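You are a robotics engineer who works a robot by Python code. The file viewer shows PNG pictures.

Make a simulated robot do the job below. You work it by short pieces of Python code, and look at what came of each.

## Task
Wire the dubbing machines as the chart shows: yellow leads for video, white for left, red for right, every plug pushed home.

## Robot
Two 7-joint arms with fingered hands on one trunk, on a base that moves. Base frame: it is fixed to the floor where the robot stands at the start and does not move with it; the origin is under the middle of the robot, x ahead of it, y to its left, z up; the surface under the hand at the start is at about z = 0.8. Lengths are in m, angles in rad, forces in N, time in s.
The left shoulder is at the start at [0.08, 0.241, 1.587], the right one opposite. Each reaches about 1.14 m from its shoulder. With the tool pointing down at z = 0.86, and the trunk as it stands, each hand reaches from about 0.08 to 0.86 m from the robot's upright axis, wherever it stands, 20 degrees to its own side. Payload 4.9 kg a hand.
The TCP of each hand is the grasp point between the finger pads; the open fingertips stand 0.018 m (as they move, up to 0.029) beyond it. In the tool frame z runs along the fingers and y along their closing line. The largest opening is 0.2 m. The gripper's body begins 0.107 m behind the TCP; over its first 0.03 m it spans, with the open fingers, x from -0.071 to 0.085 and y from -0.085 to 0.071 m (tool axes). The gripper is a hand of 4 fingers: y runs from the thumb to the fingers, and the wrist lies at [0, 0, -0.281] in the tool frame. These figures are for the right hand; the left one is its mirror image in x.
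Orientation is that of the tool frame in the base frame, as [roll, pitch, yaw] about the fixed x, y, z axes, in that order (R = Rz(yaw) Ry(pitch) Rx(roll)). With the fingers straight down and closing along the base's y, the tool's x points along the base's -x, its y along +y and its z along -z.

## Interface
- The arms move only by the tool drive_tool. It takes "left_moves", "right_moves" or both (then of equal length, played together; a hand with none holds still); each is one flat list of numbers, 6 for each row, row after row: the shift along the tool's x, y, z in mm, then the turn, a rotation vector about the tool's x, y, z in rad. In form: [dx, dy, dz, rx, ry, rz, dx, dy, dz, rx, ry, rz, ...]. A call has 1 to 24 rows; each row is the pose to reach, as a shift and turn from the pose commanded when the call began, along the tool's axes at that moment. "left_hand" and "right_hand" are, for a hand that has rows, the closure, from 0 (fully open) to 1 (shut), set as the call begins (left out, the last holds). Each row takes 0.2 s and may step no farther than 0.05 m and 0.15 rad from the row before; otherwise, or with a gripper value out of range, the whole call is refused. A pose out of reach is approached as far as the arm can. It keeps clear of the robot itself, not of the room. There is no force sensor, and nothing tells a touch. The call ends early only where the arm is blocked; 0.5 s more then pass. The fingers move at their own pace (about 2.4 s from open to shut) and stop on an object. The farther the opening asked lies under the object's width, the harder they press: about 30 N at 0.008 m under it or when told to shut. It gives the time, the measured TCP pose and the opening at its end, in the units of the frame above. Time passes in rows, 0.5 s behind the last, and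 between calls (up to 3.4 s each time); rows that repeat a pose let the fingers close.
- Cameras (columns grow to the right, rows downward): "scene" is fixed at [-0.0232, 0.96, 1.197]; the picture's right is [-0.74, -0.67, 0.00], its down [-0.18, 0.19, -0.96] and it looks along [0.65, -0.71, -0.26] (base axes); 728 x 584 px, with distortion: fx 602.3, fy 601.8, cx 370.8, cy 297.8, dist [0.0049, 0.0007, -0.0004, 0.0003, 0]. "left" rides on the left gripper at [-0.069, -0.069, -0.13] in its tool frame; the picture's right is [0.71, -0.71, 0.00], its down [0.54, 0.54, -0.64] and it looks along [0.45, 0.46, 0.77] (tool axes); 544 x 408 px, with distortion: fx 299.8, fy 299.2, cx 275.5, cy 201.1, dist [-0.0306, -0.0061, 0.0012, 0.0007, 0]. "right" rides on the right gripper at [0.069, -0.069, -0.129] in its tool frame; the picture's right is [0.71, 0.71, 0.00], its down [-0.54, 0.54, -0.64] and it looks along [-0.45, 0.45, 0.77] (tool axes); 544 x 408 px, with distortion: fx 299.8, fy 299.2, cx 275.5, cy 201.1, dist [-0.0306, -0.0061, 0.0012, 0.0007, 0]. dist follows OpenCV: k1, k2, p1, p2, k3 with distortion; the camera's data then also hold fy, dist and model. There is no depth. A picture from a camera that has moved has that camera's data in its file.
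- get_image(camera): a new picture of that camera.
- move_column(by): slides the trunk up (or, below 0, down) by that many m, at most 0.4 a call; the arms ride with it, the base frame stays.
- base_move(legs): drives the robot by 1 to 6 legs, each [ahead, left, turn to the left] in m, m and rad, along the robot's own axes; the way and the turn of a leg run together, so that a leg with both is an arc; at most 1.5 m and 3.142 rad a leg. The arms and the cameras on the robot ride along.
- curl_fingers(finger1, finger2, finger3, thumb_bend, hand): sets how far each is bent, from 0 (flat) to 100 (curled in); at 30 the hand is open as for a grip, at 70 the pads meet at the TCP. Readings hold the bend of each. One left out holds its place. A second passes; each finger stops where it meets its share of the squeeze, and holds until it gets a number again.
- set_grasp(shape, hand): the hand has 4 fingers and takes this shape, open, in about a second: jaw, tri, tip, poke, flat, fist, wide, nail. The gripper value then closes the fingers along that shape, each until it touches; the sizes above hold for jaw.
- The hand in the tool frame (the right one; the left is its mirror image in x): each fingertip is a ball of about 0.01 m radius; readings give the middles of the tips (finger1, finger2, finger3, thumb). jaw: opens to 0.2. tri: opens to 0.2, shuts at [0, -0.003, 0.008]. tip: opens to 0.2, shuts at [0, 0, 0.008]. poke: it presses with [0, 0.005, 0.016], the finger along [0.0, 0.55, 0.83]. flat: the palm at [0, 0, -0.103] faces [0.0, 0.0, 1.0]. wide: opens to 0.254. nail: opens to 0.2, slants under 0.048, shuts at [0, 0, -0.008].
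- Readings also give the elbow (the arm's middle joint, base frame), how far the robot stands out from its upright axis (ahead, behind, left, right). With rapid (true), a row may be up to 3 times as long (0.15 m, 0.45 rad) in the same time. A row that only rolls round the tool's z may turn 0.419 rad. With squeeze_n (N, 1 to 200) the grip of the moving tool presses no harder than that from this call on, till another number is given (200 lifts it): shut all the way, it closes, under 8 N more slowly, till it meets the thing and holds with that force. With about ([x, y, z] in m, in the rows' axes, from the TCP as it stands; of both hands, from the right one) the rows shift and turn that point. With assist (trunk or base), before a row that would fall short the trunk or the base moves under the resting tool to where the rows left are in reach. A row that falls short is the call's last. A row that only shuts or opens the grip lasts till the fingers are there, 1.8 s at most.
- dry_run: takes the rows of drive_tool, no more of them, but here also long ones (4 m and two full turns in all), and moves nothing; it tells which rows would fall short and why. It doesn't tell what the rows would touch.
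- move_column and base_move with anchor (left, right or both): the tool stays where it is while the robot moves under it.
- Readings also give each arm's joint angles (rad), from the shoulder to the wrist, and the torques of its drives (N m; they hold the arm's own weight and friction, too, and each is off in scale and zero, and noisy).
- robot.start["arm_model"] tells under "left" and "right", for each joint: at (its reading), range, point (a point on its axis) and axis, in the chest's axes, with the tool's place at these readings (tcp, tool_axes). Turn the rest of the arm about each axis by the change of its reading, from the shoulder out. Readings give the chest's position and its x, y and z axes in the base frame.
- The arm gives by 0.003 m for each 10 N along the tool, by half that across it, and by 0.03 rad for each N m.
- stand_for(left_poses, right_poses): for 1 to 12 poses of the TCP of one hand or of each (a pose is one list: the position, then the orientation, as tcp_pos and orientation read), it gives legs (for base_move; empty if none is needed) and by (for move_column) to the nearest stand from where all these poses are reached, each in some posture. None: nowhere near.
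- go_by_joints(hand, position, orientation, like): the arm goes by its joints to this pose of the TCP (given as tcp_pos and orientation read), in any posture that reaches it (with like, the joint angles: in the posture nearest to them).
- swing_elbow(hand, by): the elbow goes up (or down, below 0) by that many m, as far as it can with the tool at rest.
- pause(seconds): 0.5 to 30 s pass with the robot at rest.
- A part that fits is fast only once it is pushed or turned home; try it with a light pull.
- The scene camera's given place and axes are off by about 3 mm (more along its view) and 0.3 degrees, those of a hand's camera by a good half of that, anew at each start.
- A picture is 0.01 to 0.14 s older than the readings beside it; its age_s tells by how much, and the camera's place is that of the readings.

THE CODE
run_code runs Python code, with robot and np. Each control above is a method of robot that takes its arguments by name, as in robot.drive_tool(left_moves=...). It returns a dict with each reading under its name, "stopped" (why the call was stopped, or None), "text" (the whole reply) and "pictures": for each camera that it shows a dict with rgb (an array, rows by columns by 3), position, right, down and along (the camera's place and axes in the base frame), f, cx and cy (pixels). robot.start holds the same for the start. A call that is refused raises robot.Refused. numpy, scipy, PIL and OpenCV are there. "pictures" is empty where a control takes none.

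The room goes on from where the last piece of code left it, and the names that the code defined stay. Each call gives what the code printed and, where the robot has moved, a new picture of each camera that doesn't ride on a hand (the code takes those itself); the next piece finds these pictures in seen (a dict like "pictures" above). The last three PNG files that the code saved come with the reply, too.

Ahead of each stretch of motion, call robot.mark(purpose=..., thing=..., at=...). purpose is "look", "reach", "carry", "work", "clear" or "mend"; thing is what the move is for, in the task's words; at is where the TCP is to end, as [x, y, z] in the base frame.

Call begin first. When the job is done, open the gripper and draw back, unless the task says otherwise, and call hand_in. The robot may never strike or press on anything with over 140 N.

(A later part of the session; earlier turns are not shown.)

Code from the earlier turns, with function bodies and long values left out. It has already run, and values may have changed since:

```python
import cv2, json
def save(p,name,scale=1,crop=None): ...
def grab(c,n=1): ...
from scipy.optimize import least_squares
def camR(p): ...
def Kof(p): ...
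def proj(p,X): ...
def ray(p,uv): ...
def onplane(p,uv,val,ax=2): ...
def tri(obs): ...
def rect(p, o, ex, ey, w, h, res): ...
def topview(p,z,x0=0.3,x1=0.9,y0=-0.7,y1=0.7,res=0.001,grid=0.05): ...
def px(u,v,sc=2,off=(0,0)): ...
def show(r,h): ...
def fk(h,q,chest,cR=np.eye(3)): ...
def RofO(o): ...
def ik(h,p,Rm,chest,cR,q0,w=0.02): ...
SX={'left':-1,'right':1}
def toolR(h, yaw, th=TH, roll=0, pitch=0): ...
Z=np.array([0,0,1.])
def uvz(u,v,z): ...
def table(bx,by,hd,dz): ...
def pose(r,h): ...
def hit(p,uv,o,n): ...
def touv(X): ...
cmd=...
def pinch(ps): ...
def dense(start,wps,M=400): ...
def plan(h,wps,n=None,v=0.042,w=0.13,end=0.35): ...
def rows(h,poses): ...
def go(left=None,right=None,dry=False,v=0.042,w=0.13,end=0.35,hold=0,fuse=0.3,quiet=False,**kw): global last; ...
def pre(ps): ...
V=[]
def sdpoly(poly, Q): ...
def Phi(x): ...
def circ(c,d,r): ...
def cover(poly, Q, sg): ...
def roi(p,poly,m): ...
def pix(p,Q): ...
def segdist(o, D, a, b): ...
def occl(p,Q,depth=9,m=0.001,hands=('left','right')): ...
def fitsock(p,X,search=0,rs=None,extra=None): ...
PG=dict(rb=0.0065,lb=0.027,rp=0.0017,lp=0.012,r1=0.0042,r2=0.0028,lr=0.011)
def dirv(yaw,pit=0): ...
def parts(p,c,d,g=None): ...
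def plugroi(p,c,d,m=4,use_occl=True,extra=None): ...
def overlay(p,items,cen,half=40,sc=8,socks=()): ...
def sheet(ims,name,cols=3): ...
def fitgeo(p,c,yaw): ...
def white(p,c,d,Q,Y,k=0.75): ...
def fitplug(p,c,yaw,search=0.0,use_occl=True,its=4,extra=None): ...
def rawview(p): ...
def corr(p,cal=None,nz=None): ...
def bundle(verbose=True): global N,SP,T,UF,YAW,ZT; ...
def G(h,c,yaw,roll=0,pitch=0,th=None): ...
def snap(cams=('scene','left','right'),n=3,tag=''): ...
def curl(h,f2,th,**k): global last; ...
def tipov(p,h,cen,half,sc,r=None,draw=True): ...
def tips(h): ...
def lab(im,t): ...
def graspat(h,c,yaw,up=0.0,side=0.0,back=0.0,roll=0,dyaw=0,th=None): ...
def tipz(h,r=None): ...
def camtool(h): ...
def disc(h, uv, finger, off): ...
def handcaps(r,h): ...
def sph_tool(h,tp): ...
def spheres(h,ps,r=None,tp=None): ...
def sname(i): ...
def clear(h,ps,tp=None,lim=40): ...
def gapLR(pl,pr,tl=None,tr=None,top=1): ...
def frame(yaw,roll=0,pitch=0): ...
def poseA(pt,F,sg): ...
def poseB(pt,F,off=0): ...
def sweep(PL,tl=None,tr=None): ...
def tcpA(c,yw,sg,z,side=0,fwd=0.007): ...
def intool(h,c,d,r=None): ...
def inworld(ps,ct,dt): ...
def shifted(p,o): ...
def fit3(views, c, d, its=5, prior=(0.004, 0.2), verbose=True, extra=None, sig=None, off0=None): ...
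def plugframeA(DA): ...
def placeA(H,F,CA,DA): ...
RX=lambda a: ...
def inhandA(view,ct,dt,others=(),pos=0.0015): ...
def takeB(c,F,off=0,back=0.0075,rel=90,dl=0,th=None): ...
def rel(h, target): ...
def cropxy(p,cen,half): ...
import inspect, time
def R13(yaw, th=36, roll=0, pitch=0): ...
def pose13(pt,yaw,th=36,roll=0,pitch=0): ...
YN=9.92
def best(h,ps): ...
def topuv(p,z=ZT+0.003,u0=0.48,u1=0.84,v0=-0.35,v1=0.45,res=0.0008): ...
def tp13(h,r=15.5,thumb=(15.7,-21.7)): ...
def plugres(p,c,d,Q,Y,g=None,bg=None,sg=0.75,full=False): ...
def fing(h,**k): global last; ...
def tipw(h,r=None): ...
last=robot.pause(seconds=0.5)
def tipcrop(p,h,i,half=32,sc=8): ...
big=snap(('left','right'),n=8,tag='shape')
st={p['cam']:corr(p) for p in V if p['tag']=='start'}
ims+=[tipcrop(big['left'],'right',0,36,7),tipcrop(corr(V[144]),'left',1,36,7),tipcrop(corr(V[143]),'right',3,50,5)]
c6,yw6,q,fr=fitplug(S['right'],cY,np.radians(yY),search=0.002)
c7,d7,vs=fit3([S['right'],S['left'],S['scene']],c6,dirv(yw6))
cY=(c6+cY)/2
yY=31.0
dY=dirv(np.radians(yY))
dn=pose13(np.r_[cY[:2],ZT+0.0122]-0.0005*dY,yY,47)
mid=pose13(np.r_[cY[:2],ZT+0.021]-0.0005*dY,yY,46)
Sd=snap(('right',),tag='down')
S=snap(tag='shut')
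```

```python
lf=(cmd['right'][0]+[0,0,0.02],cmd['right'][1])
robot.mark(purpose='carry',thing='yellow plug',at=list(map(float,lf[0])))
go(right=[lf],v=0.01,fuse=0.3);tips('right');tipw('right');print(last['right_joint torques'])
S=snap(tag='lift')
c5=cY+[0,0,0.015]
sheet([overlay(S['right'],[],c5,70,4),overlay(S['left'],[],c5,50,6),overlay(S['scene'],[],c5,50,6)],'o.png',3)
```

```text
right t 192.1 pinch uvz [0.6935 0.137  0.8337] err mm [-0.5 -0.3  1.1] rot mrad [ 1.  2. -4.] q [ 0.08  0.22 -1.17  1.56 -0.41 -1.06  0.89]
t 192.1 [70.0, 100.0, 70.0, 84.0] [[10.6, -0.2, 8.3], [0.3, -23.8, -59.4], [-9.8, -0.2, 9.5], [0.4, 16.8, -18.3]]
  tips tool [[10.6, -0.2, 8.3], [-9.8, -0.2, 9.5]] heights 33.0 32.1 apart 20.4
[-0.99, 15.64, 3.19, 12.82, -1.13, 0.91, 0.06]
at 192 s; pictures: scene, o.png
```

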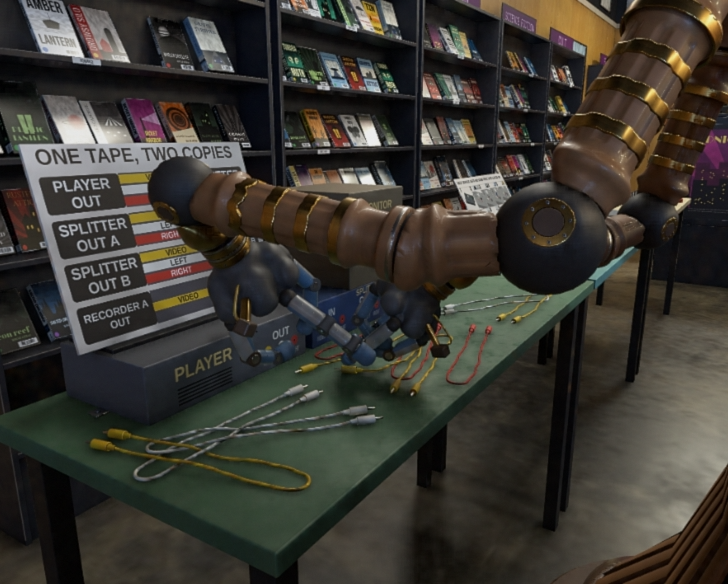

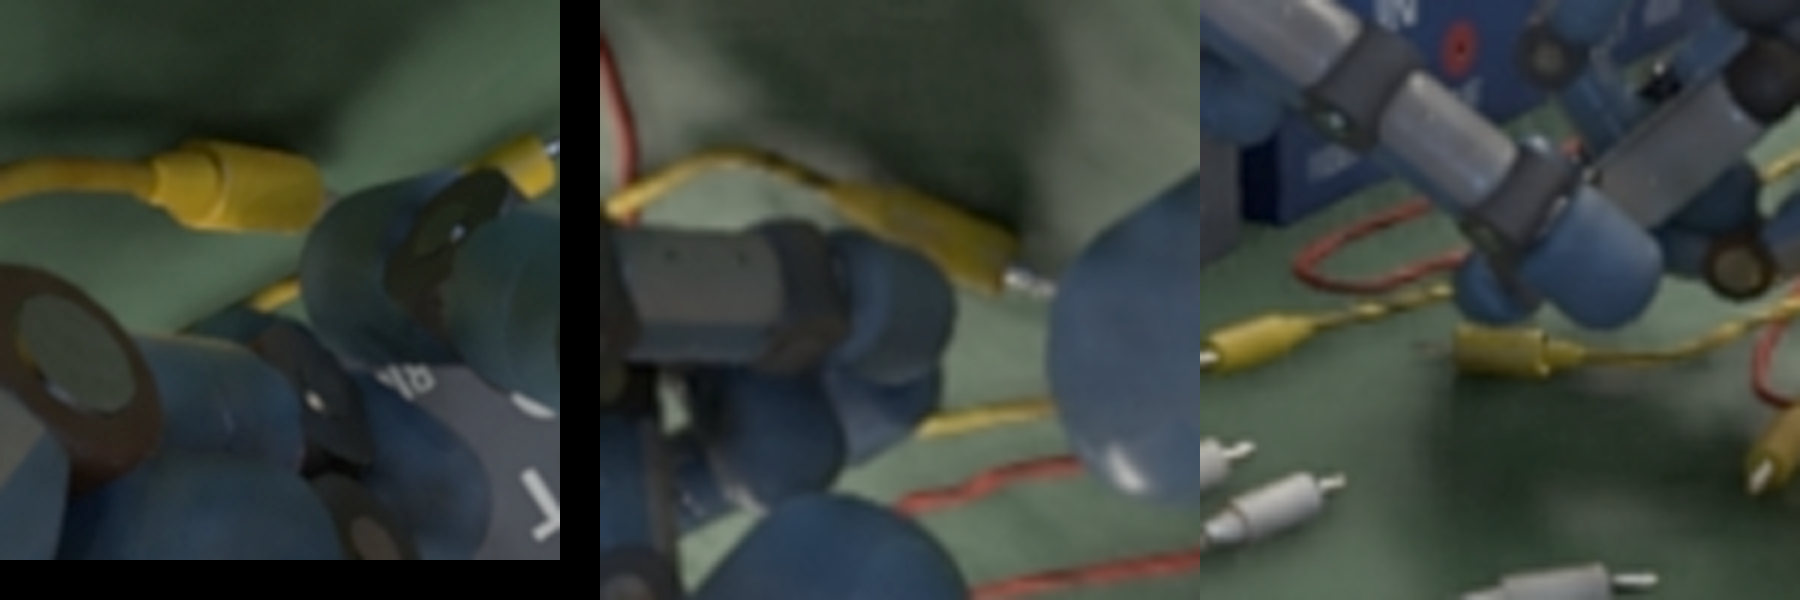

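```python
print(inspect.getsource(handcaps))
g1=np.arange(-26,22.1,1.0);g2=np.arange(-20,20.1,1.0)
GA,GD,GL=np.meshgrid(g1,g2,g2,indexing='ij');GP=np.stack([GA,GD,GL],-1).reshape(-1,3)*1e-3
votes={'f':np.zeros(len(GP)),'t':np.zeros(len(GP))};used=0;seenkey=set()
def greenmask(im):
    f=cv2.GaussianBlur(im.astype(np.float32),(0,0),0.6);r,g,b=f[...,0],f[...,1],f[...,2]
    return (g>b*1.13+2)&(g>r*1.12)&(g>45)
for p0 in V:
    if p0['cam']=='scene' or not p0.get('read'): continue
    p=corr(p0);r=p['read'];M=greenmask(p['rgb']);H_,W_=M.shape
    for h in('left','right'):
        key=(p['cam'],h,r['clock'])
        if key in seenkey: continue
        seenkey.add(key)
        pp,Rm=pose(r,h);caps=handcaps(r,h)
        for i in range(4):
            a,b,_=caps[i*3+2];b=np.array(r[h+'_fingertips'][i]);al=(b-a)/np.linalg.norm(b-a)
            rad=caps[i*3][0]*[1,1,0];rad/=np.linalg.norm(rad);lat=np.cross([0,0,1],rad)
            do=np.cross(al,lat)
            if do@(rad+np.array([0,0,1.]))<0 and r[h+'_bend'][i]<80: do=-do
            if r[h+'_bend'][i]>=78 and r[h+'_shape']!='nail': continue
            X=pp+Rm@b;dist=np.linalg.norm(X-p['position'])
            if dist>0.27 or (X-p['position'])@p['along']<0.05: continue
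            q=proj(p,X)
            if not(30<q[0]<W_-30 and 30<q[1]<H_-30): continue
            Wd=X+GP@(Rm@np.stack([al,do,lat],1)).T;Q=np.round(proj(p,Wd)).astype(int)
            ok=(Q[:,0]>=0)&(Q[:,0]<W_)&(Q[:,1]>=0)&(Q[:,1]<H_);v_=np.zeros(len(GP));v_[ok]=M[Q[ok,1],Q[ok,0]]
            if v_[np.linalg.norm(GP,axis=1)<0.005].any(): continue
            votes['t' if i==3 else 'f']+=v_;used+=1
print(used)
import matplotlib;matplotlib.use('Agg')
```

```text
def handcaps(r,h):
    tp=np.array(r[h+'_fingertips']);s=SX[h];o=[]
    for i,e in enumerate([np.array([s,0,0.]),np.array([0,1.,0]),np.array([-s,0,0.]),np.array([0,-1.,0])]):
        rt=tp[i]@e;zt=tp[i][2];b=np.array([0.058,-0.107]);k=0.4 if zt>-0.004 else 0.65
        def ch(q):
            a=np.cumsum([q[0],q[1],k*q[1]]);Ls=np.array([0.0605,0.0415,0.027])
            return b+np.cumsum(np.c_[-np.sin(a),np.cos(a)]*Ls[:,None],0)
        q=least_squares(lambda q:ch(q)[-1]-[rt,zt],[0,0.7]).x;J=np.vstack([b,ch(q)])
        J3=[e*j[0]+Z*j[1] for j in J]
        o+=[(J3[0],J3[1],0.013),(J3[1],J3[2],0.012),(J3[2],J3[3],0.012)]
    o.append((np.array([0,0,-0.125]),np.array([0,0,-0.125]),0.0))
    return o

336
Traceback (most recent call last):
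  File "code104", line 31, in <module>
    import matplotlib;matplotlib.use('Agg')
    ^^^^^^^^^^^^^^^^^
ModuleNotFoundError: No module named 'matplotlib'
at 192 s; pictures: none, as the robot has not moved
```

```python
def sl(A,ax,val,gx,gy):
    im=np.clip(A*32,0,255).astype(np.uint8);im=cv2.applyColorMap(im,cv2.COLORMAP_VIRIDIS)[...,::-1]
    im=cv2.resize(np.ascontiguousarray(im.transpose(1,0,2)),None,fx=10,fy=10,interpolation=cv2.INTER_NEAREST)
    c=(int((0-gx[0])*10+5),int((0-gy[0])*10+5))
    for r_ in(100,150): cv2.circle(im,c,r_,(255,80,80),1)
    cv2.putText(im,'%s=%d'%(ax,val),(5,15),0,0.5,(255,255,255),1);return im
ims=[]
for k in 'ft':
    A=votes[k].reshape(GA.shape);A=A+A[:,:,::-1]
    ims+=[sl(A[:,:,20],k+' lat',0,g1,g2),sl(A[:,20,:],k+' dors',0,g1,g2),sl(A[26,:,:],k+' along',0,g2,g2)]
A=votes['f'].reshape(GA.shape);A=A+A[:,:,::-1]
ims+=[sl(A[:,:,27],'f lat',7,g1,g2),sl(A[:,26,:],'f dors',6,g1,g2),sl(A[32,:,:],'f along',6,g2,g2)]
sheet(ims,'o.png',3)
```

```text
at 192 s; pictures: o.png
```

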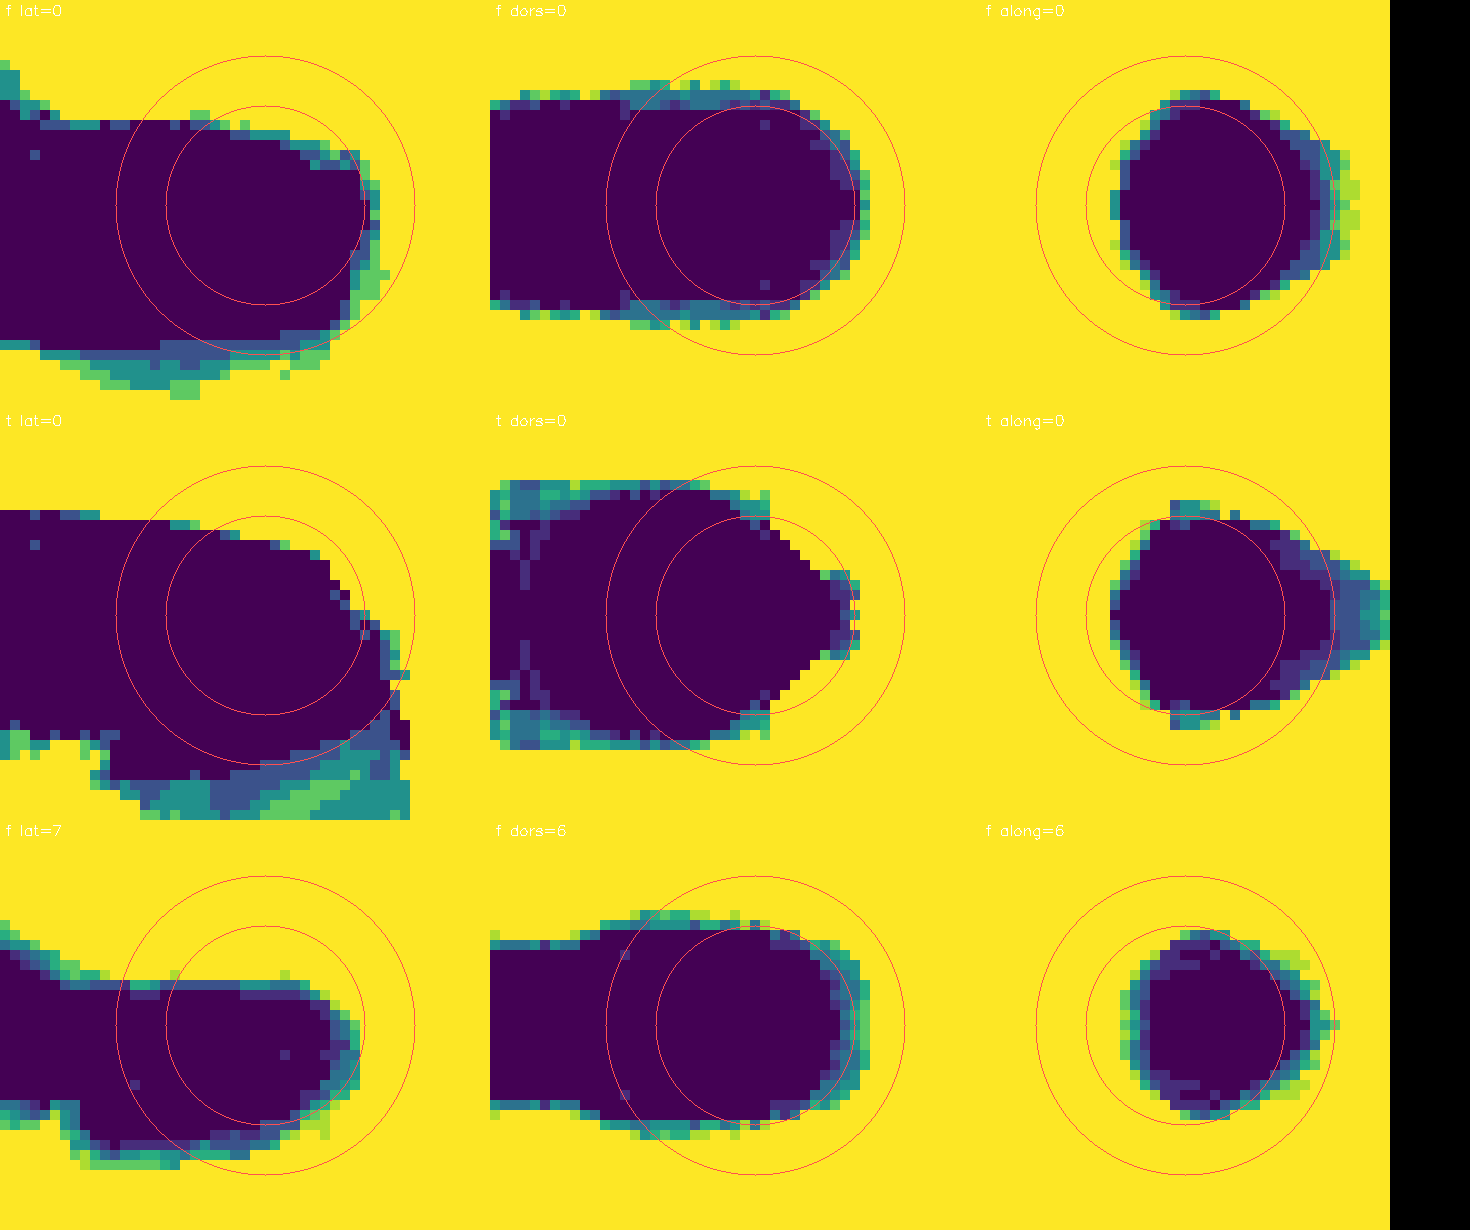

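```python
def tipnum(b):
    B_=[0,10,20,30,70,76,82,85,100];r_=[146,136,124,110,10,-3,-12,-15.7,-25];z_=[-13,-5,2,8,8,-1,-14.5,-21.7,-58]
    return np.interp(b,B_,r_)*1e-3,np.interp(b,B_,z_)*1e-3
def TP(h,f1=67,f3=67):
    s=SX[h];a=tipnum(f1);b=tipnum(f3)
    return [[s*a[0],0,a[1]],[0,-0.024,-0.058],[-s*b[0],0,b[1]],[0,0.016,-0.018]]
for b in(0,20,30,40,50,60,67):
    cp=handcaps({'left_fingertips':TP('left',b)},'left');al=cp[2][1]-cp[2][0]
    print(b,'elev %.0f'%np.degrees(np.arctan2(al[2],al[0])),np.round(cp[0][1]*1e3),np.round(cp[1][1]*1e3))
TILT=np.radians(18)
def seesaw(c,yaw,at=0.017):
    # fulcrum under the front rim; the point of the axis 'at' behind the rim once the pin is down
    d=dirv(np.radians(yaw));f=np.r_[c[:2],ZT]+0.013*d
    return f,f+d*(0.006*np.sin(TILT)-at*np.cos(TILT))+Z*(0.006*np.cos(TILT)+at*np.sin(TILT))
def presspose(h,c,yaw,hy,th=30,roll=10,x=0.0165,z=0.0155,f1=30):
    f,_=seesaw(c,yaw);Rm=R13(hy,th,roll*(1 if h=='left' else -1));t=np.array(TP(h,f1)[0])
    return (f+x*dirv(np.radians(yaw))+Z*z-Rm@t,Rm)
ct=uvz(0.69,0.14,ZT+0.006);yt=YN+88
f,pc=seesaw(ct,yt);Bp=pose13(np.r_[pc[:2],ZT+0.0145],yt,20)
print('B',best('right',Bp),clear('right',Bp,TP('right')))
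for th in(20,30,40):
  for roll in(6,12):
    Pp=presspose('left',ct,yt,YN,th,roll);X=Pp[0]+np.array(TP('left',30,66))@Pp[1].T
    print(th,roll,best('left',Pp),clear('left',Pp,TP('left',30,66)),gapLR(Pp,Bp,TP('left',30,66),TP('right'),3),np.round((X[:,2]-ZT)*1e3))
```

```text
0 elev 128 [-102.    0.  -65.] [-129.    0.  -34.]
20 elev 109 [-97.   0. -61.] [-115.    0.  -23.]
30 elev 99 [-94.   0. -58.] [-106.    0.  -19.]
40 elev 72 [-95.   0. -59.] [-93.   0. -18.]
50 elev 55 [-87.   0. -54.] [-75.   0. -14.]
60 elev 46 [-73.   0. -48.] [-54.   0. -11.]
67 elev 45 [-58.   0. -47.] [-36.   0. -11.]
B err 0.0 q [-0.4   0.42 -0.35  1.27  0.39 -1.42 -0.79] elbow [ 0.41 -0.17  1.09] {'table': (3.5, 'f1.14')}
20 6 err 0.0 q [ 0.11 -0.05  0.13  1.88 -0.01 -1.47 -0.27] elbow [0.17 0.18 1.03] {'table': (4.5, 'f1.14')} [(4.5, 'f1.9', 'th.14'), (5.4, 'f1.6', 'f2.4'), (12.4, 'f1.13', 'f1.14')] [15. 81. 29. 57.]
20 12 err 0.0 q [ 0.07 -0.07  0.09  1.91 -0.13 -1.47 -0.23] elbow [0.16 0.18 1.03] {'table': (4.5, 'f1.14')} [(1.3, 'f1.4', 'f2.4'), (2.0, 'f1.10', 'th.14'), (11.8, 'f1.13', 'f1.14')] [15. 91. 43. 68.]
30 6 err 0.0 q [ 0.1  -0.16  0.16  1.93  0.07 -1.25 -0.29] elbow [0.12 0.17 1.03] {'table': (4.5, 'f1.14')} [(6.6, 'f1.10', 'th.14'), (11.8, 'f1.13', 'f1.14'), (13.4, 'f1.6', 'f2.4')] [15. 72. 29. 57.]
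30 12 err 0.0 q [ 0.06 -0.17  0.12  1.96 -0.06 -1.24 -0.25] elbow [0.12 0.17 1.03] {'table': (4.5, 'f1.14')} [(4.4, 'f1.9', 'th.14'), (10.6, 'f1.6', 'f2.4'), (11.3, 'f1.13', 'f1.14')] [15. 83. 43. 68.]
40 6 err 0.0 q [ 0.08 -0.25  0.19  1.95  0.16 -1.   -0.33] elbow [0.08 0.16 1.03] {'table': (4.5, 'f1.14')} [(8.6, 'f1.11', 'th.14'), (11.4, 'f1.13', 'f1.14'), (13.5, 'f1.14', 'f3.14')] [15. 62. 29. 57.]
40 12 err 0.0 q [ 0.05 -0.27  0.16  1.98  0.01 -0.99 -0.28] elbow [0.07 0.16 1.04] {'table': (4.5, 'f1.14')} [(7.3, 'f1.11', 'th.14'), (10.6, 'f1.12', 'f1.14'), (13.5, 'f1.14', 'f3.14')] [15. 73. 43. 68.]
at 192 s; pictures: none, as the robot has not moved
```

```python
c6,yw6,q,fr=fitplug(S['right'],cY,np.radians(yY),search=0.002);print(touv(c6),np.degrees(yw6),q,fr)
cY=c6;yY=np.degrees(yw6)
dn=pose13(np.r_[cY[:2],ZT+0.0140],yY,36)
turn=[pose13(np.r_[cY[:2]+(ct-cY)[:2]*t,ZT+0.0140],yY+(yt-yY)*t,36-10*t) for t in(0.33,0.66,1)]
for ps in [dn]+turn: print(gapLR(cmd['left'],ps,None,TP('right')),clear('right',ps,TP('right')))
robot.mark(purpose='mend',thing='yellow plug, turned so that both hands reach it',at=list(map(float,turn[-1][0])))
fing('left',thumb_bend=52,finger1=35,finger3=60)
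fing('right',finger1=66,finger3=66)
go(right=[dn],v=0.025,fuse=0);tipw('right')
fing('right',finger1=69.5,finger3=69.5);tipw('right')
fing('left',finger2=100)
go(right=turn,w=0.12,fuse=0);tipw('right');tips('left')
S=snap(tag='turned');save(S['scene'],'s.png',2.5,crop=(200,260,520,460));save(S['left'],'l.png',2);save(S['right'],'r.png',2)
```

```text
[0.6947 0.1405 0.8043] 33.35431230571022 0.9288081147929164 0.9878234398782344
[(91.6, 'f2.10', 'palm')] {'table': (3.0, 'f1.14')}
[(107.7, 'f2.9', 'palm')] {'table': (3.0, 'f1.14')}
[(114.0, 'f2.9', 'f2.1')] {'table': (3.0, 'f1.14')}
[(107.8, 'f2.9', 'f2.1')] {'table': (3.0, 'f1.14')}
left t 193.4 [30.0, 72.0, 34.0, 53.0] [[-109.2, -0.3, 6.9], [0.7, 19.1, -7.7], [97.9, 0.3, 13.0], [0.1, -42.0, -3.3]]
right t 194.7 [66.0, 100.0, 66.0, 85.0] [[20.6, -0.2, 8.5], [0.3, -23.8, -59.4], [-19.1, -0.4, 8.3], [0.2, 16.7, -16.9]]
right t 195.8 pinch uvz [0.6939 0.1417 0.8152] err mm [-1.1  1.1  0.8] rot mrad [2. 0. 1.] q [ 0.    0.33 -1.13  1.5  -0.14 -1.18  0.81]
  tips tool [[20.6, -0.2, 8.5], [-19.1, -0.4, 8.3]] heights 14.3 14.3 apart 39.7
right t 197.0 [69.0, 100.0, 69.0, 82.0] [[11.8, -0.5, 7.8], [0.3, -23.8, -59.4], [-11.6, 0.6, 8.0], [0.2, 15.4, -17.0]]
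  tips tool [[11.8, -0.5, 7.8], [-11.6, 0.6, 8.0]] heights 15.0 15.4 apart 23.4
left t 198.3 [35.0, 91.0, 59.0, 52.0] [[-97.1, 0.3, 8.0], [0.8, -13.3, -40.1], [36.2, 0.3, 9.3], [-0.2, -54.6, 9.2]]
right t 201.0 pinch uvz [0.69   0.1414 0.8149] err mm [-0.   0.8  0.6] rot mrad [ 2. -3.  0.] q [ 0.17  0.64 -1.32  1.34  0.83 -1.12 -0.5 ]
  tips tool [[11.9, 0.8, 9.0], [-15.8, -1.5, 9.0]] heights 14.0 13.1 apart 27.8
t 201.0 [35.0, 100.0, 59.0, 52.0] [[-97.1, 0.3, 8.0], [0.9, -26.0, -57.2], [36.2, 0.3, 9.3], [-0.2, -54.6, 9.2]]
at 201 s; pictures: scene, s.png, l.png, r.png
```

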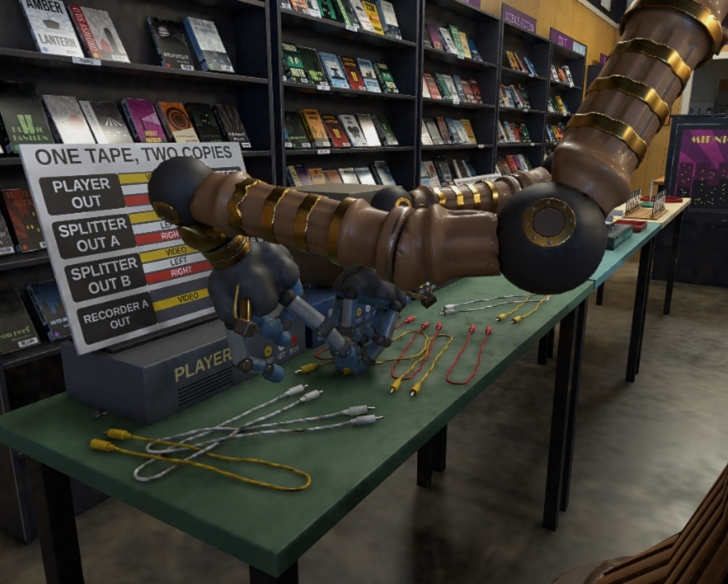

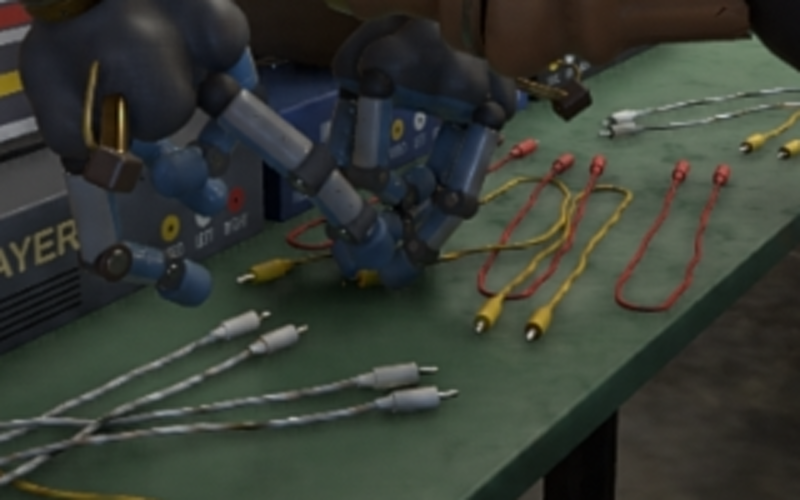

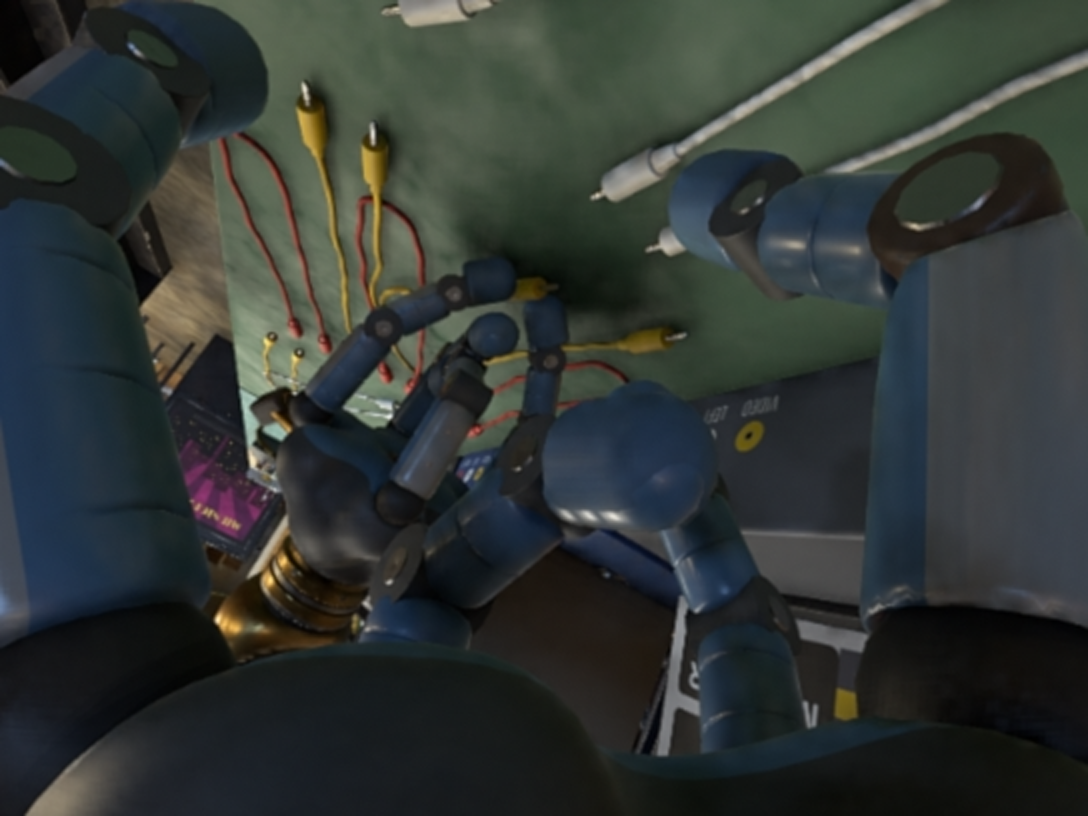

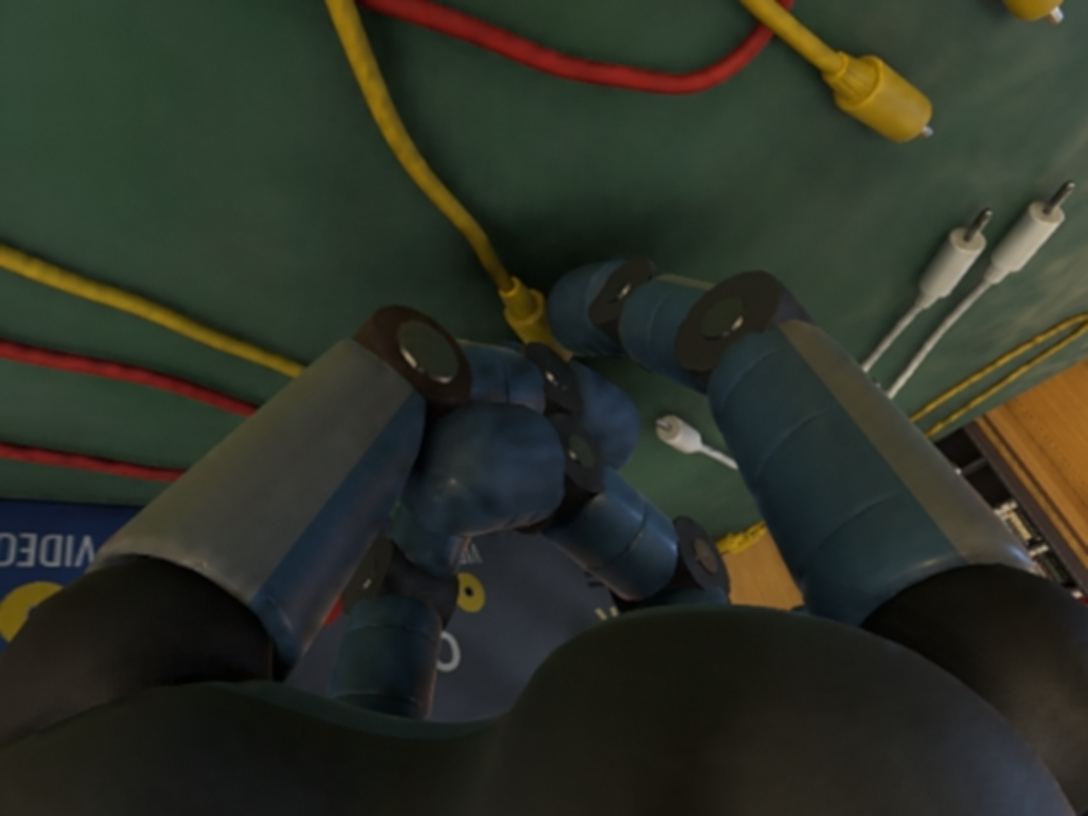

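```python
fing('right',finger1=63,finger3=63)
fing('left',thumb_bend=84)
hv=pose13(uvz(0.682,0.122,ZT+0.042),YN+62,24)
go(right=[(cmd['right'][0]+[0,0,0.014],cmd['right'][1]),hv]);tips('left')
S=snap(tag='hover')
save(S['scene'],'s.png',2.5,crop=(200,260,520,460));save(S['left'],'l.png',2);save(S['right'],'r.png',2)
```

```text
right t 202.3 [63.0, 100.0, 62.0, 83.0] [[27.1, -1.1, 9.1], [0.3, -23.8, -59.4], [-28.4, -0.4, 8.7], [0.6, 16.7, -18.8]]
left t 203.6 [35.0, 100.0, 59.0, 75.0] [[-97.1, 0.3, 8.0], [0.9, -26.0, -57.2], [36.2, 0.3, 9.3], [0.5, 6.9, -6.1]]
right t 205.1 pinch uvz [0.6825 0.1231 0.8424] err mm [0.2 0.5 0.2] rot mrad [-2.  2. -2.] q [ 0.22  0.53 -1.31  1.55  0.49 -1.27  0.05]
t 205.1 [35.0, 100.0, 59.0, 82.0] [[-97.1, 0.3, 8.0], [0.1, -23.8, -57.1], [36.2, 0.3, 9.3], [0.4, 14.5, -11.1]]
at 205 s; pictures: scene, s.png, l.png, r.png
```

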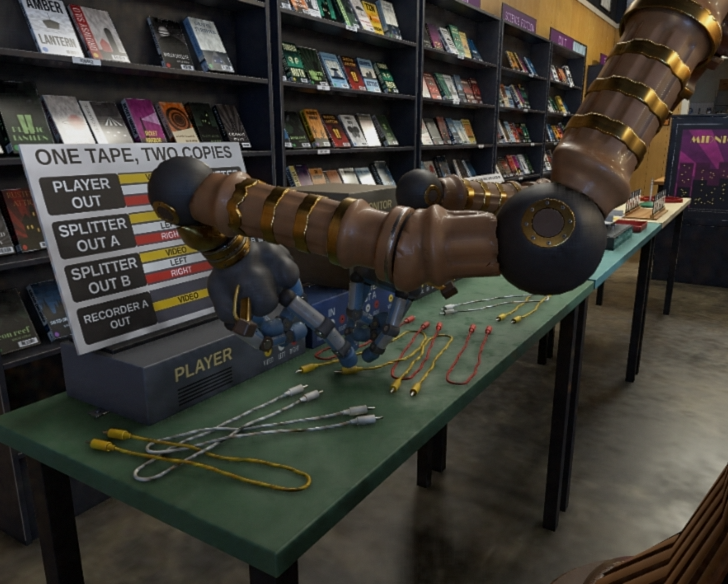

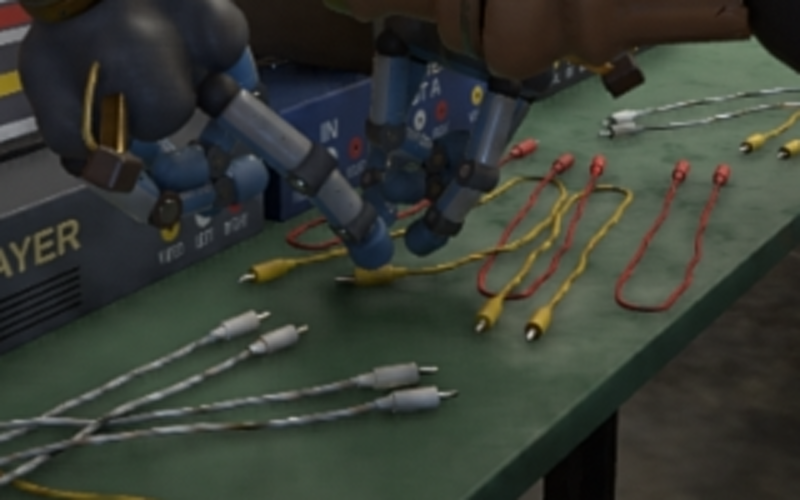

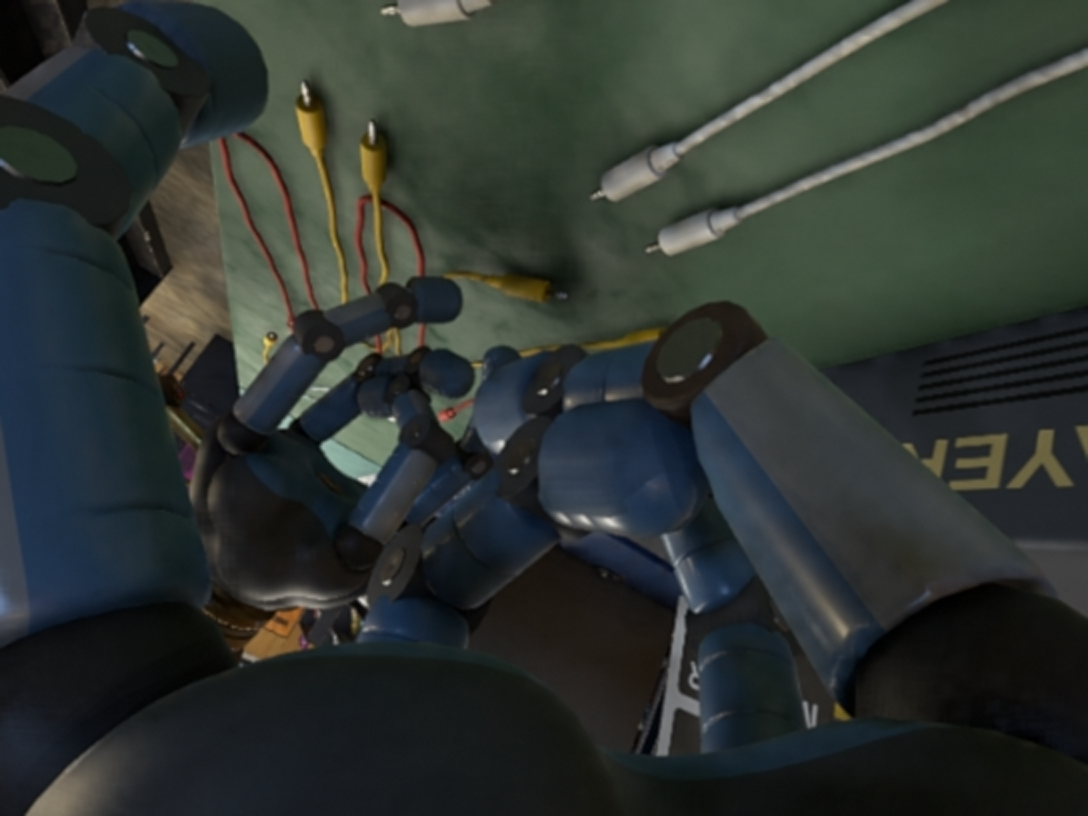

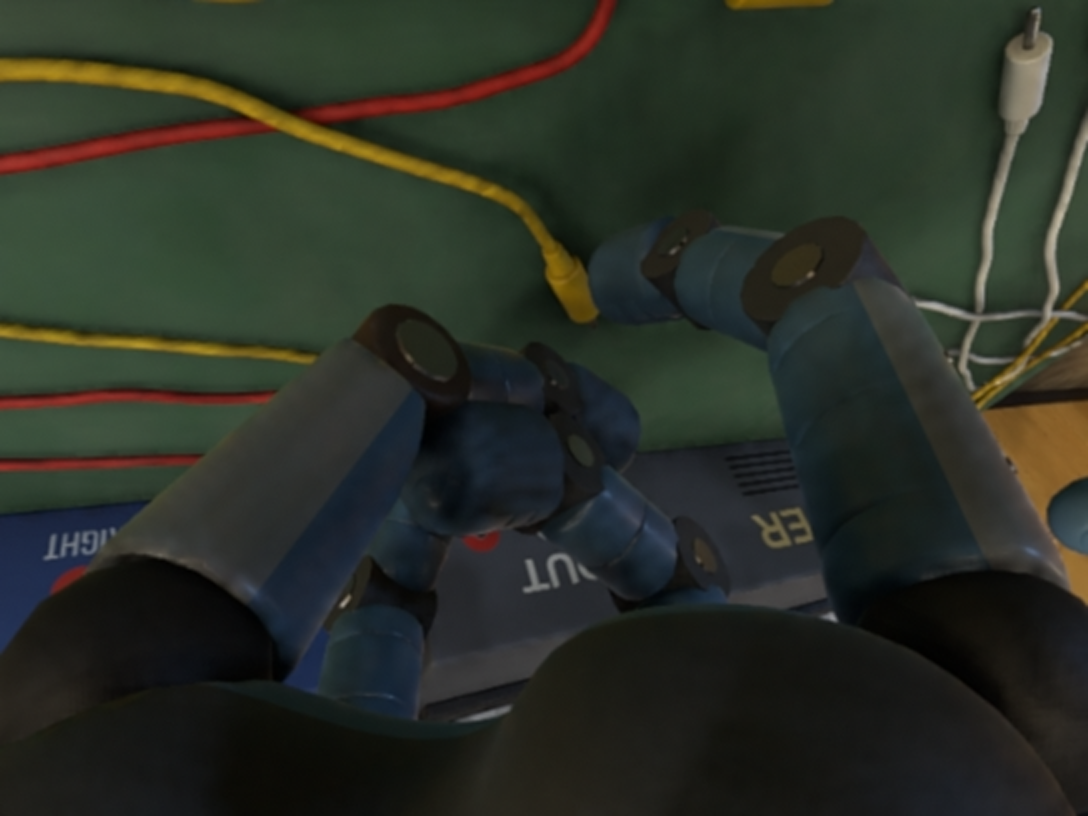

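```python
c0=onplane(S['left'],np.array([527/2,289/2]),ZT+0.006)
c6,yw6,q,fr=fitplug(S['left'],c0,np.radians(50),search=0.002);print(touv(c6),np.degrees(yw6),q,fr)
c7,d7,vs=fit3([S['left'],S['right'],S['scene']],c6,dirv(yw6))
sheet([overlay(v_,[(c7,d7)],c7,40,6) for v_ in vs],'o.png',3)
cY=np.r_[c7[:2],ZT+0.006];yY=np.degrees(np.arctan2(d7[1],d7[0]))
f,pc=seesaw(cY,yY);Bp=pose13(np.r_[pc[:2],ZT+0.0145],yY,22)
print('B',best('right',Bp),clear('right',Bp,TP('right')))
for hy in(-40,-25,-10,5,20):
  for th in(20,32):
    Pp=presspose('left',cY,yY,hy,th,7,f1=35)
    print(hy,th,best('left',Pp)[:60],clear('left',Pp,TP('left',35,59)),gapLR(Pp,Bp,TP('left',35,59),TP('right'),3))
```

```text
[0.6939 0.148  0.8046] 55.10106123354542 0.9325641081275404 1.0
fit uvz [0.6929 0.1461 0.8032] yaw 51.3 pitch -7.3 sd [0.6 1.  0.7 0.8 0.9] [('left', 705, 0.92, [0.0, -0.0]), ('right', 676, 0.97, [-1.5, 1.4]), ('scene', 356, 0.89, [1.0, 0.2])]
B err 0.0 q [-0.52  0.33 -0.32  1.39  0.06 -1.32  0.14] elbow [ 0.37 -0.17  1.07] {'table': (3.5, 'f1.14')}
-40 20 err 0.1 q [ 0.23  0.19  0.03  1.59  0.26 -1.53 -1.14] elbow  {'player': (-13.0, 'f3.4'), 'table': (4.5, 'f1.14')} [(-0.8, 'f1.9', 'th.14'), (-0.5, 'f1.4', 'f2.4'), (10.4, 'f1.12', 'f1.14')]
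-40 32 err 0.1 q [ 0.25  0.15  0.11  1.58  0.47 -1.45 -1.27] elbow  {'player': (-13.0, 'f3.4'), 'table': (4.5, 'f1.14')} [(2.6, 'f1.10', 'th.14'), (9.2, 'f1.12', 'f1.14'), (12.3, 'f1.6', 'f2.4')]
-25 20 err 0.0 q [ 0.18  0.13  0.07  1.68  0.18 -1.49 -0.89] elbow  {'player': (11.9, 'f3.9'), 'table': (4.5, 'f1.14')} [(-4.3, 'f1.4', 'f2.4'), (-3.5, 'f1.9', 'th.14'), (9.9, 'f1.12', 'f1.14')]
-25 32 err 0.1 q [ 0.2   0.05  0.15  1.7   0.39 -1.35 -1.01] elbow  {'player': (14.8, 'f3.9'), 'table': (4.5, 'f1.14')} [(-1.2, 'f1.9', 'th.14'), (7.6, 'f1.9', 'f1.13'), (8.9, 'f1.6', 'f2.4')]
-10 20 err 0.0 q [ 0.14  0.06  0.1   1.76  0.09 -1.46 -0.62] elbow  {'table': (4.5, 'f1.14')} [(-8.3, 'f1.4', 'f2.4'), (-5.9, 'f1.8', 'th.14'), (9.7, 'f1.12', 'f1.14')]
-10 32 err 0.0 q [ 0.14 -0.04  0.17  1.8   0.26 -1.26 -0.71] elbow  {'table': (4.5, 'f1.14')} [(-4.9, 'f1.9', 'th.14'), (3.8, 'f1.6', 'f2.6'), (6.5, 'f1.10', 'f1.13')]
5 20 err 0.0 q [ 0.1   0.    0.1   1.82 -0.01 -1.46 -0.32] elbow  {'table': (4.5, 'f1.14')} [(-12.1, 'f1.4', 'f2.4'), (-8.7, 'f1.8', 'th.14'), (-0.8, 'palm', 'palm')]
5 32 err 0.0 q [ 0.09 -0.12  0.14  1.88  0.09 -1.2  -0.37] elbow  {'table': (4.5, 'f1.14')} [(-10.0, 'f1.8', 'th.14'), (-2.6, 'f1.6', 'f2.7'), (1.6, 'palm', 'palm')]
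20 20 err 0.0 q [ 0.07 -0.04  0.07  1.87 -0.12 -1.48 -0.01] elbow  {'table': (4.5, 'f1.14')} [(-18.1, 'f1.4', 'f2.6'), (-17.2, 'cam', 'palm'), (-14.7, 'palm', 'palm')]
20 32 err 0.0 q [ 0.06 -0.17  0.08  1.93 -0.11 -1.21  0.  ] elbow  {'table': (4.5, 'f1.14')} [(-15.0, 'f1.8', 'th.14'), (-14.9, 'palm', 'palm'), (-11.1, 'f1.4', 'f2.7')]
at 205 s; pictures: o.png
```

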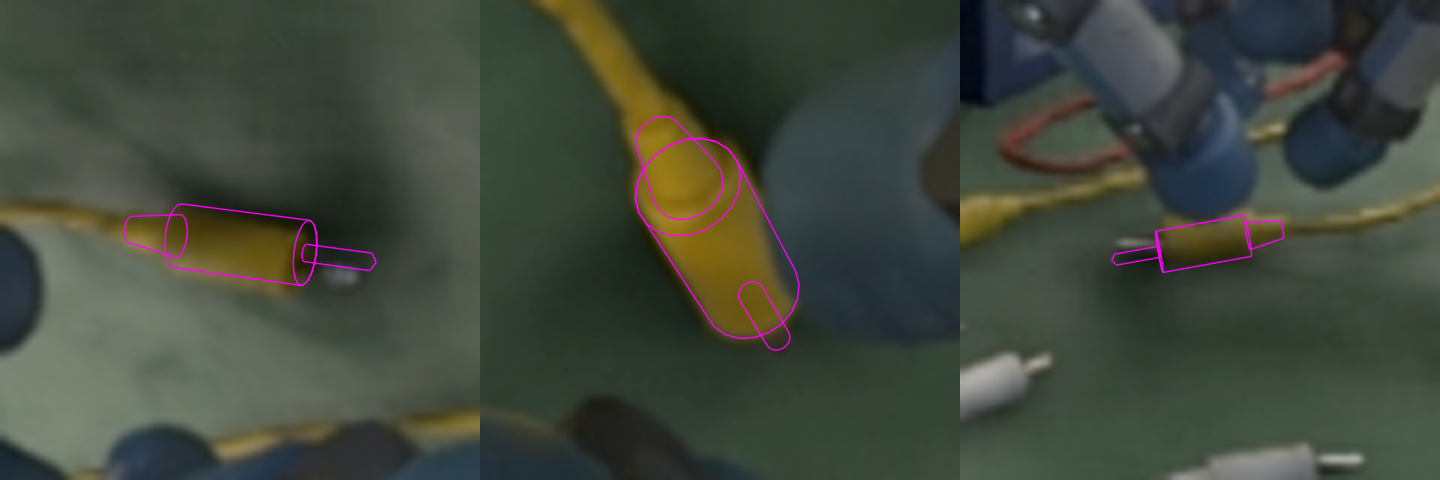

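```python
PG.update(r1=0.0042,r2=0.0033)
def huemap(Y,col):
    Y=Y.astype(float);s=Y.sum(-1)+12;r,g,b=Y[...,0]/s,Y[...,1]/s,Y[...,2]/s
    if col=='Y': return np.clip((r-b-0.10)/0.16,0,1)*np.clip((g-0.27)/0.05,0,1)
    if col=='R': return np.clip((r-g-0.03)/0.2,0,1)*np.clip((0.33-g)/0.05,0,1)
    return np.clip((r-g+0.055)/0.045,0,1)*np.clip((r-b+0.05)/0.04,0,1)*np.clip((0.14-(r-b))/0.05,0,1)*np.clip((s-130)/70,0,1)
def silh(p,c,d,Q,sg=0.8):
    al=np.zeros(len(Q))
    for nm,poly in parts(p,c,d):
        if nm in('bar','rel'): al=np.maximum(al,cover(poly,Q,sg))
    return al
def fithue(views,c,yaw,col,rng=0.004,yr=10,free=False,pit=0,sig=None,verbose=True):
    # silhouette of barrel and relief against the hue map; views[0] is the reference
    c=np.array(c,float);yaw=np.radians(yaw);pit=np.radians(pit)
    sig=sig or [1e-5]+[0.0012]*(len(views)-1);off=np.zeros((len(views),2))
    sp=np.array([s_*p['f']/((c-p['position'])@p['along']) for s_,p in zip(sig,views)])
    for it in range(3):
        D=[];d=dirv(yaw,pit)
        for i,p in enumerate(views):
            sc=p['f']/((c-p['position'])@p['along']);Q=plugroi(shifted(p,off[i]),c,d,3+(rng*sc*1.3 if it==0 else 0))
            if len(Q)>30: D.append((i,Q,huemap(pix(p,Q),col),min(1,12/np.sqrt(len(Q)))))
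        if not D: return None
        a=np.cross(Z,dirv(yaw));d0=dirv(yaw)
        def un(e): return c+(e[0]*d0+e[1]*a+(e[3]*Z if free else 0))*1e-3,yaw+e[2]*.04,pit+(e[4]*.04 if free else 0),off+e[5:].reshape(-1,2)*np.minimum(sp,1)[:,None]
        def f(e,sg=0.8):
            cc,y_,p_,oo=un(e);dd=dirv(y_,p_)
            return np.concatenate([(silh(shifted(views[i],oo[i]),cc,dd,Q,sg)-Hm)*w*2 for i,Q,Hm,w in D]+[(oo/sp[:,None]).ravel(),e[:5]*0.05])
        e=np.zeros(5+2*len(views))
        if it==0 and rng:
            G_=np.linspace(-rng,rng,2*int(np.ceil(rng/0.002))+1)*1e3
            e[:3]=min(((x,y,w) for x in G_ for y in G_ for w in np.radians(np.linspace(-yr,yr,2*int(np.ceil(yr/8))+1))/.04),key=lambda t:(f(np.r_[t,e[3:]],1.2)**2).sum())
        s=least_squares(lambda x:f(x-10),e+10,diff_step=0.004,max_nfev=20,xtol=1e-4);c,yaw,pit,off=un(s.x-10)
    if verbose: print('hue fit',touv(c),'yaw %.1f pitch %.1f'%(np.degrees(yaw),np.degrees(pit)),[(views[i]['cam'],len(Q),round(float(np.abs(silh(shifted(views[i],off[i]),c,dirv(yaw,pit),Q)-Hm).mean()),2),np.round(off[i],1).tolist()) for i,Q,Hm,w in D])
    return c,np.degrees(yaw),np.degrees(pit),[shifted(p,o) for p,o in zip(views,off)]
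t0=time.time()
for v_ in('left','right','scene'): fithue([S[v_]],c6,55,'Y')
c8,y8,_,vs=fithue([S['left'],S['right'],S['scene']],c6,55,'Y');print(time.time()-t0)
sheet([overlay(v_,[(c8,dirv(np.radians(y8)))],c8,40,6) for v_ in vs]+[overlay(dict(v_,rgb=(np.repeat(huemap(v_['rgb'],'Y')[...,None],3,2)*255).astype(np.uint8)),[(c8,dirv(np.radians(y8)))],c8,40,6) for v_ in vs],'o.png',3)
```

```text
hue fit [0.6927 0.147  0.8046] yaw 58.0 pitch 0.0 [('left', 569, 0.05, [-0.0, 0.0])]
hue fit [0.6922 0.1431 0.8046] yaw 48.1 pitch 0.0 [('right', 846, 0.08, [0.0, 0.0])]
hue fit [0.6898 0.1447 0.8046] yaw 61.8 pitch 0.0 [('scene', 288, 0.07, [0.0, 0.0])]
hue fit [0.6924 0.1456 0.8046] yaw 50.2 pitch 0.0 [('left', 597, 0.08, [0.0, -0.0]), ('right', 728, 0.08, [-2.8, 0.1]), ('scene', 292, 0.08, [0.7, 0.0])]
9.632014036178589
at 205 s; pictures: o.png
```

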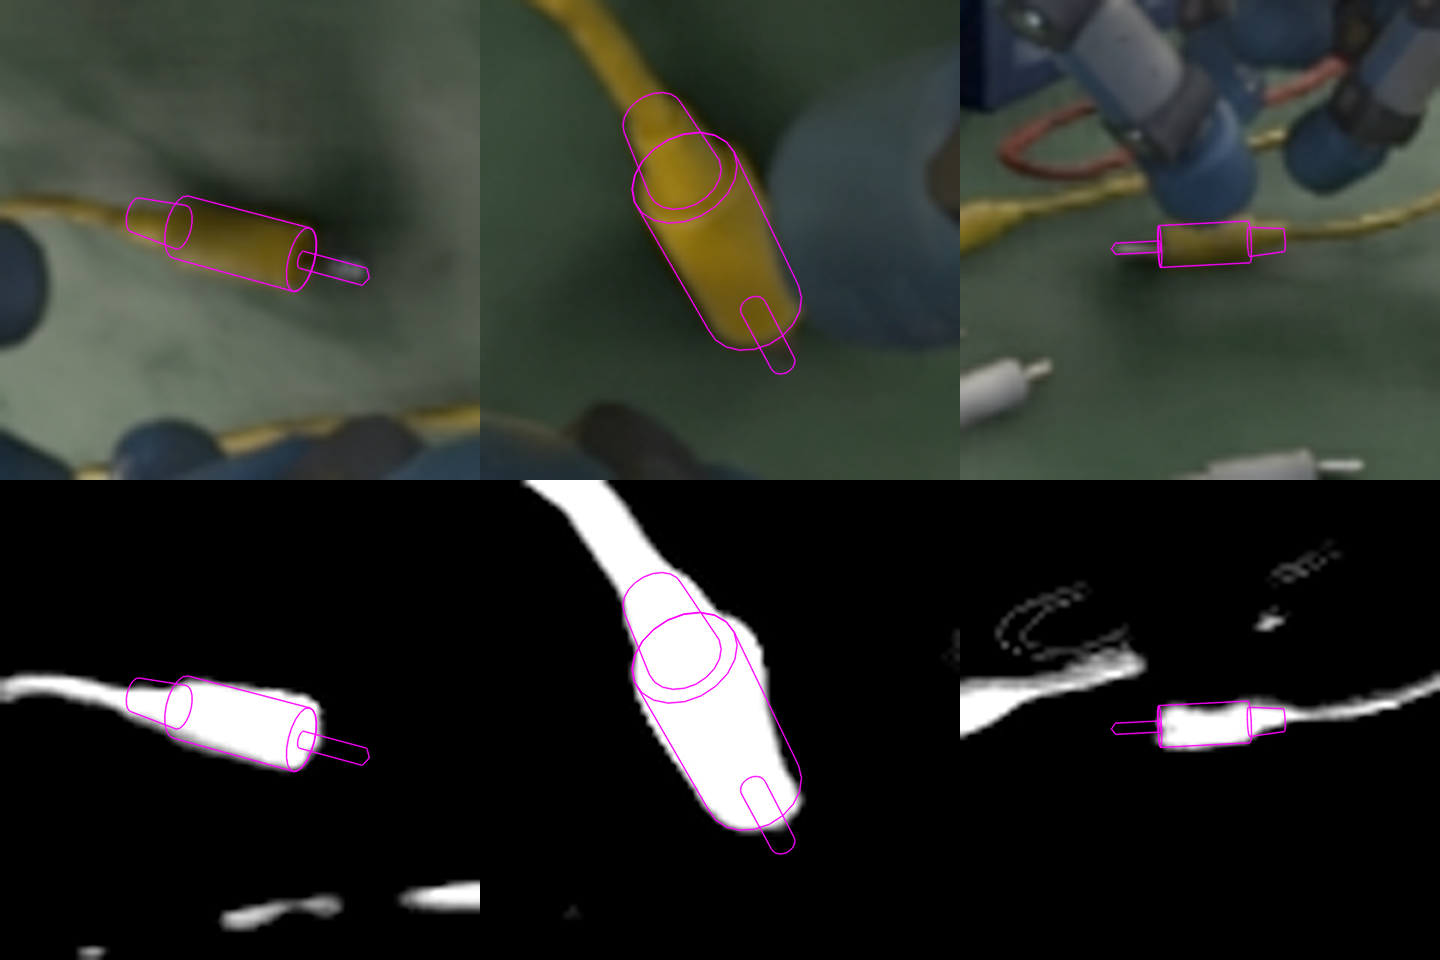

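```python
def huemap(Y,col):
    Y=Y.astype(float);s=Y.sum(-1)+6;r,g,b=Y[...,0]/s,Y[...,1]/s,Y[...,2]/s
    x={'Y':r-b,'R':r-g,'W':np.minimum(r,b)-g+0.00025*s}[col]
    hi=np.percentile(x,90);m=x<hi-(0.5*(hi-np.percentile(x,10)));lo=max(np.median(x[m]) if m.any() else -1,{'Y':-0.03,'R':-0.16,'W':-0.2}[col])
    hi=np.median(x[~m])
    return np.clip((x-lo)/(hi-lo+1e-6),0,1)
for v_ in('left','right','scene'): fithue([S[v_]],c8,52,'Y',rng=0)
c8,y8,p8,vs=fithue([S['left'],S['right'],S['scene']],c8,52,'Y',rng=0,free=True)
c9,d9,vs9=fit3([S['left'],S['right'],S['scene']],c8,dirv(np.radians(y8),np.radians(p8)))
sheet([overlay(v_,[(c8,dirv(np.radians(y8),np.radians(p8)))],c8,30,8) for v_ in vs]+[overlay(v_,[(c9,d9)],c8,30,8) for v_ in vs9],'o.png',3)
```

```text
hue fit [0.6926 0.1472 0.8046] yaw 58.8 pitch 0.0 [('left', 568, 0.06, [0.0, -0.0])]
hue fit [0.6921 0.1432 0.8046] yaw 48.7 pitch 0.0 [('right', 843, 0.08, [-0.0, 0.0])]
hue fit [0.6899 0.1457 0.8046] yaw 62.4 pitch 0.0 [('scene', 292, 0.06, [0.0, -0.0])]
hue fit [0.6929 0.1443 0.8032] yaw 49.4 pitch -4.5 [('left', 608, 0.07, [0.0, -0.0]), ('right', 744, 0.09, [-0.3, 0.9]), ('scene', 299, 0.07, [0.4, -0.1])]
fit uvz [0.6931 0.1459 0.8031] yaw 50.8 pitch -8.2 sd [0.6 1.  0.7 0.8 0.9] [('left', 710, 0.92, [0.0, -0.0]), ('right', 683, 0.97, [-0.9, 1.6]), ('scene', 357, 0.9, [0.8, 0.2])]
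at 205 s; pictures: o.png
```

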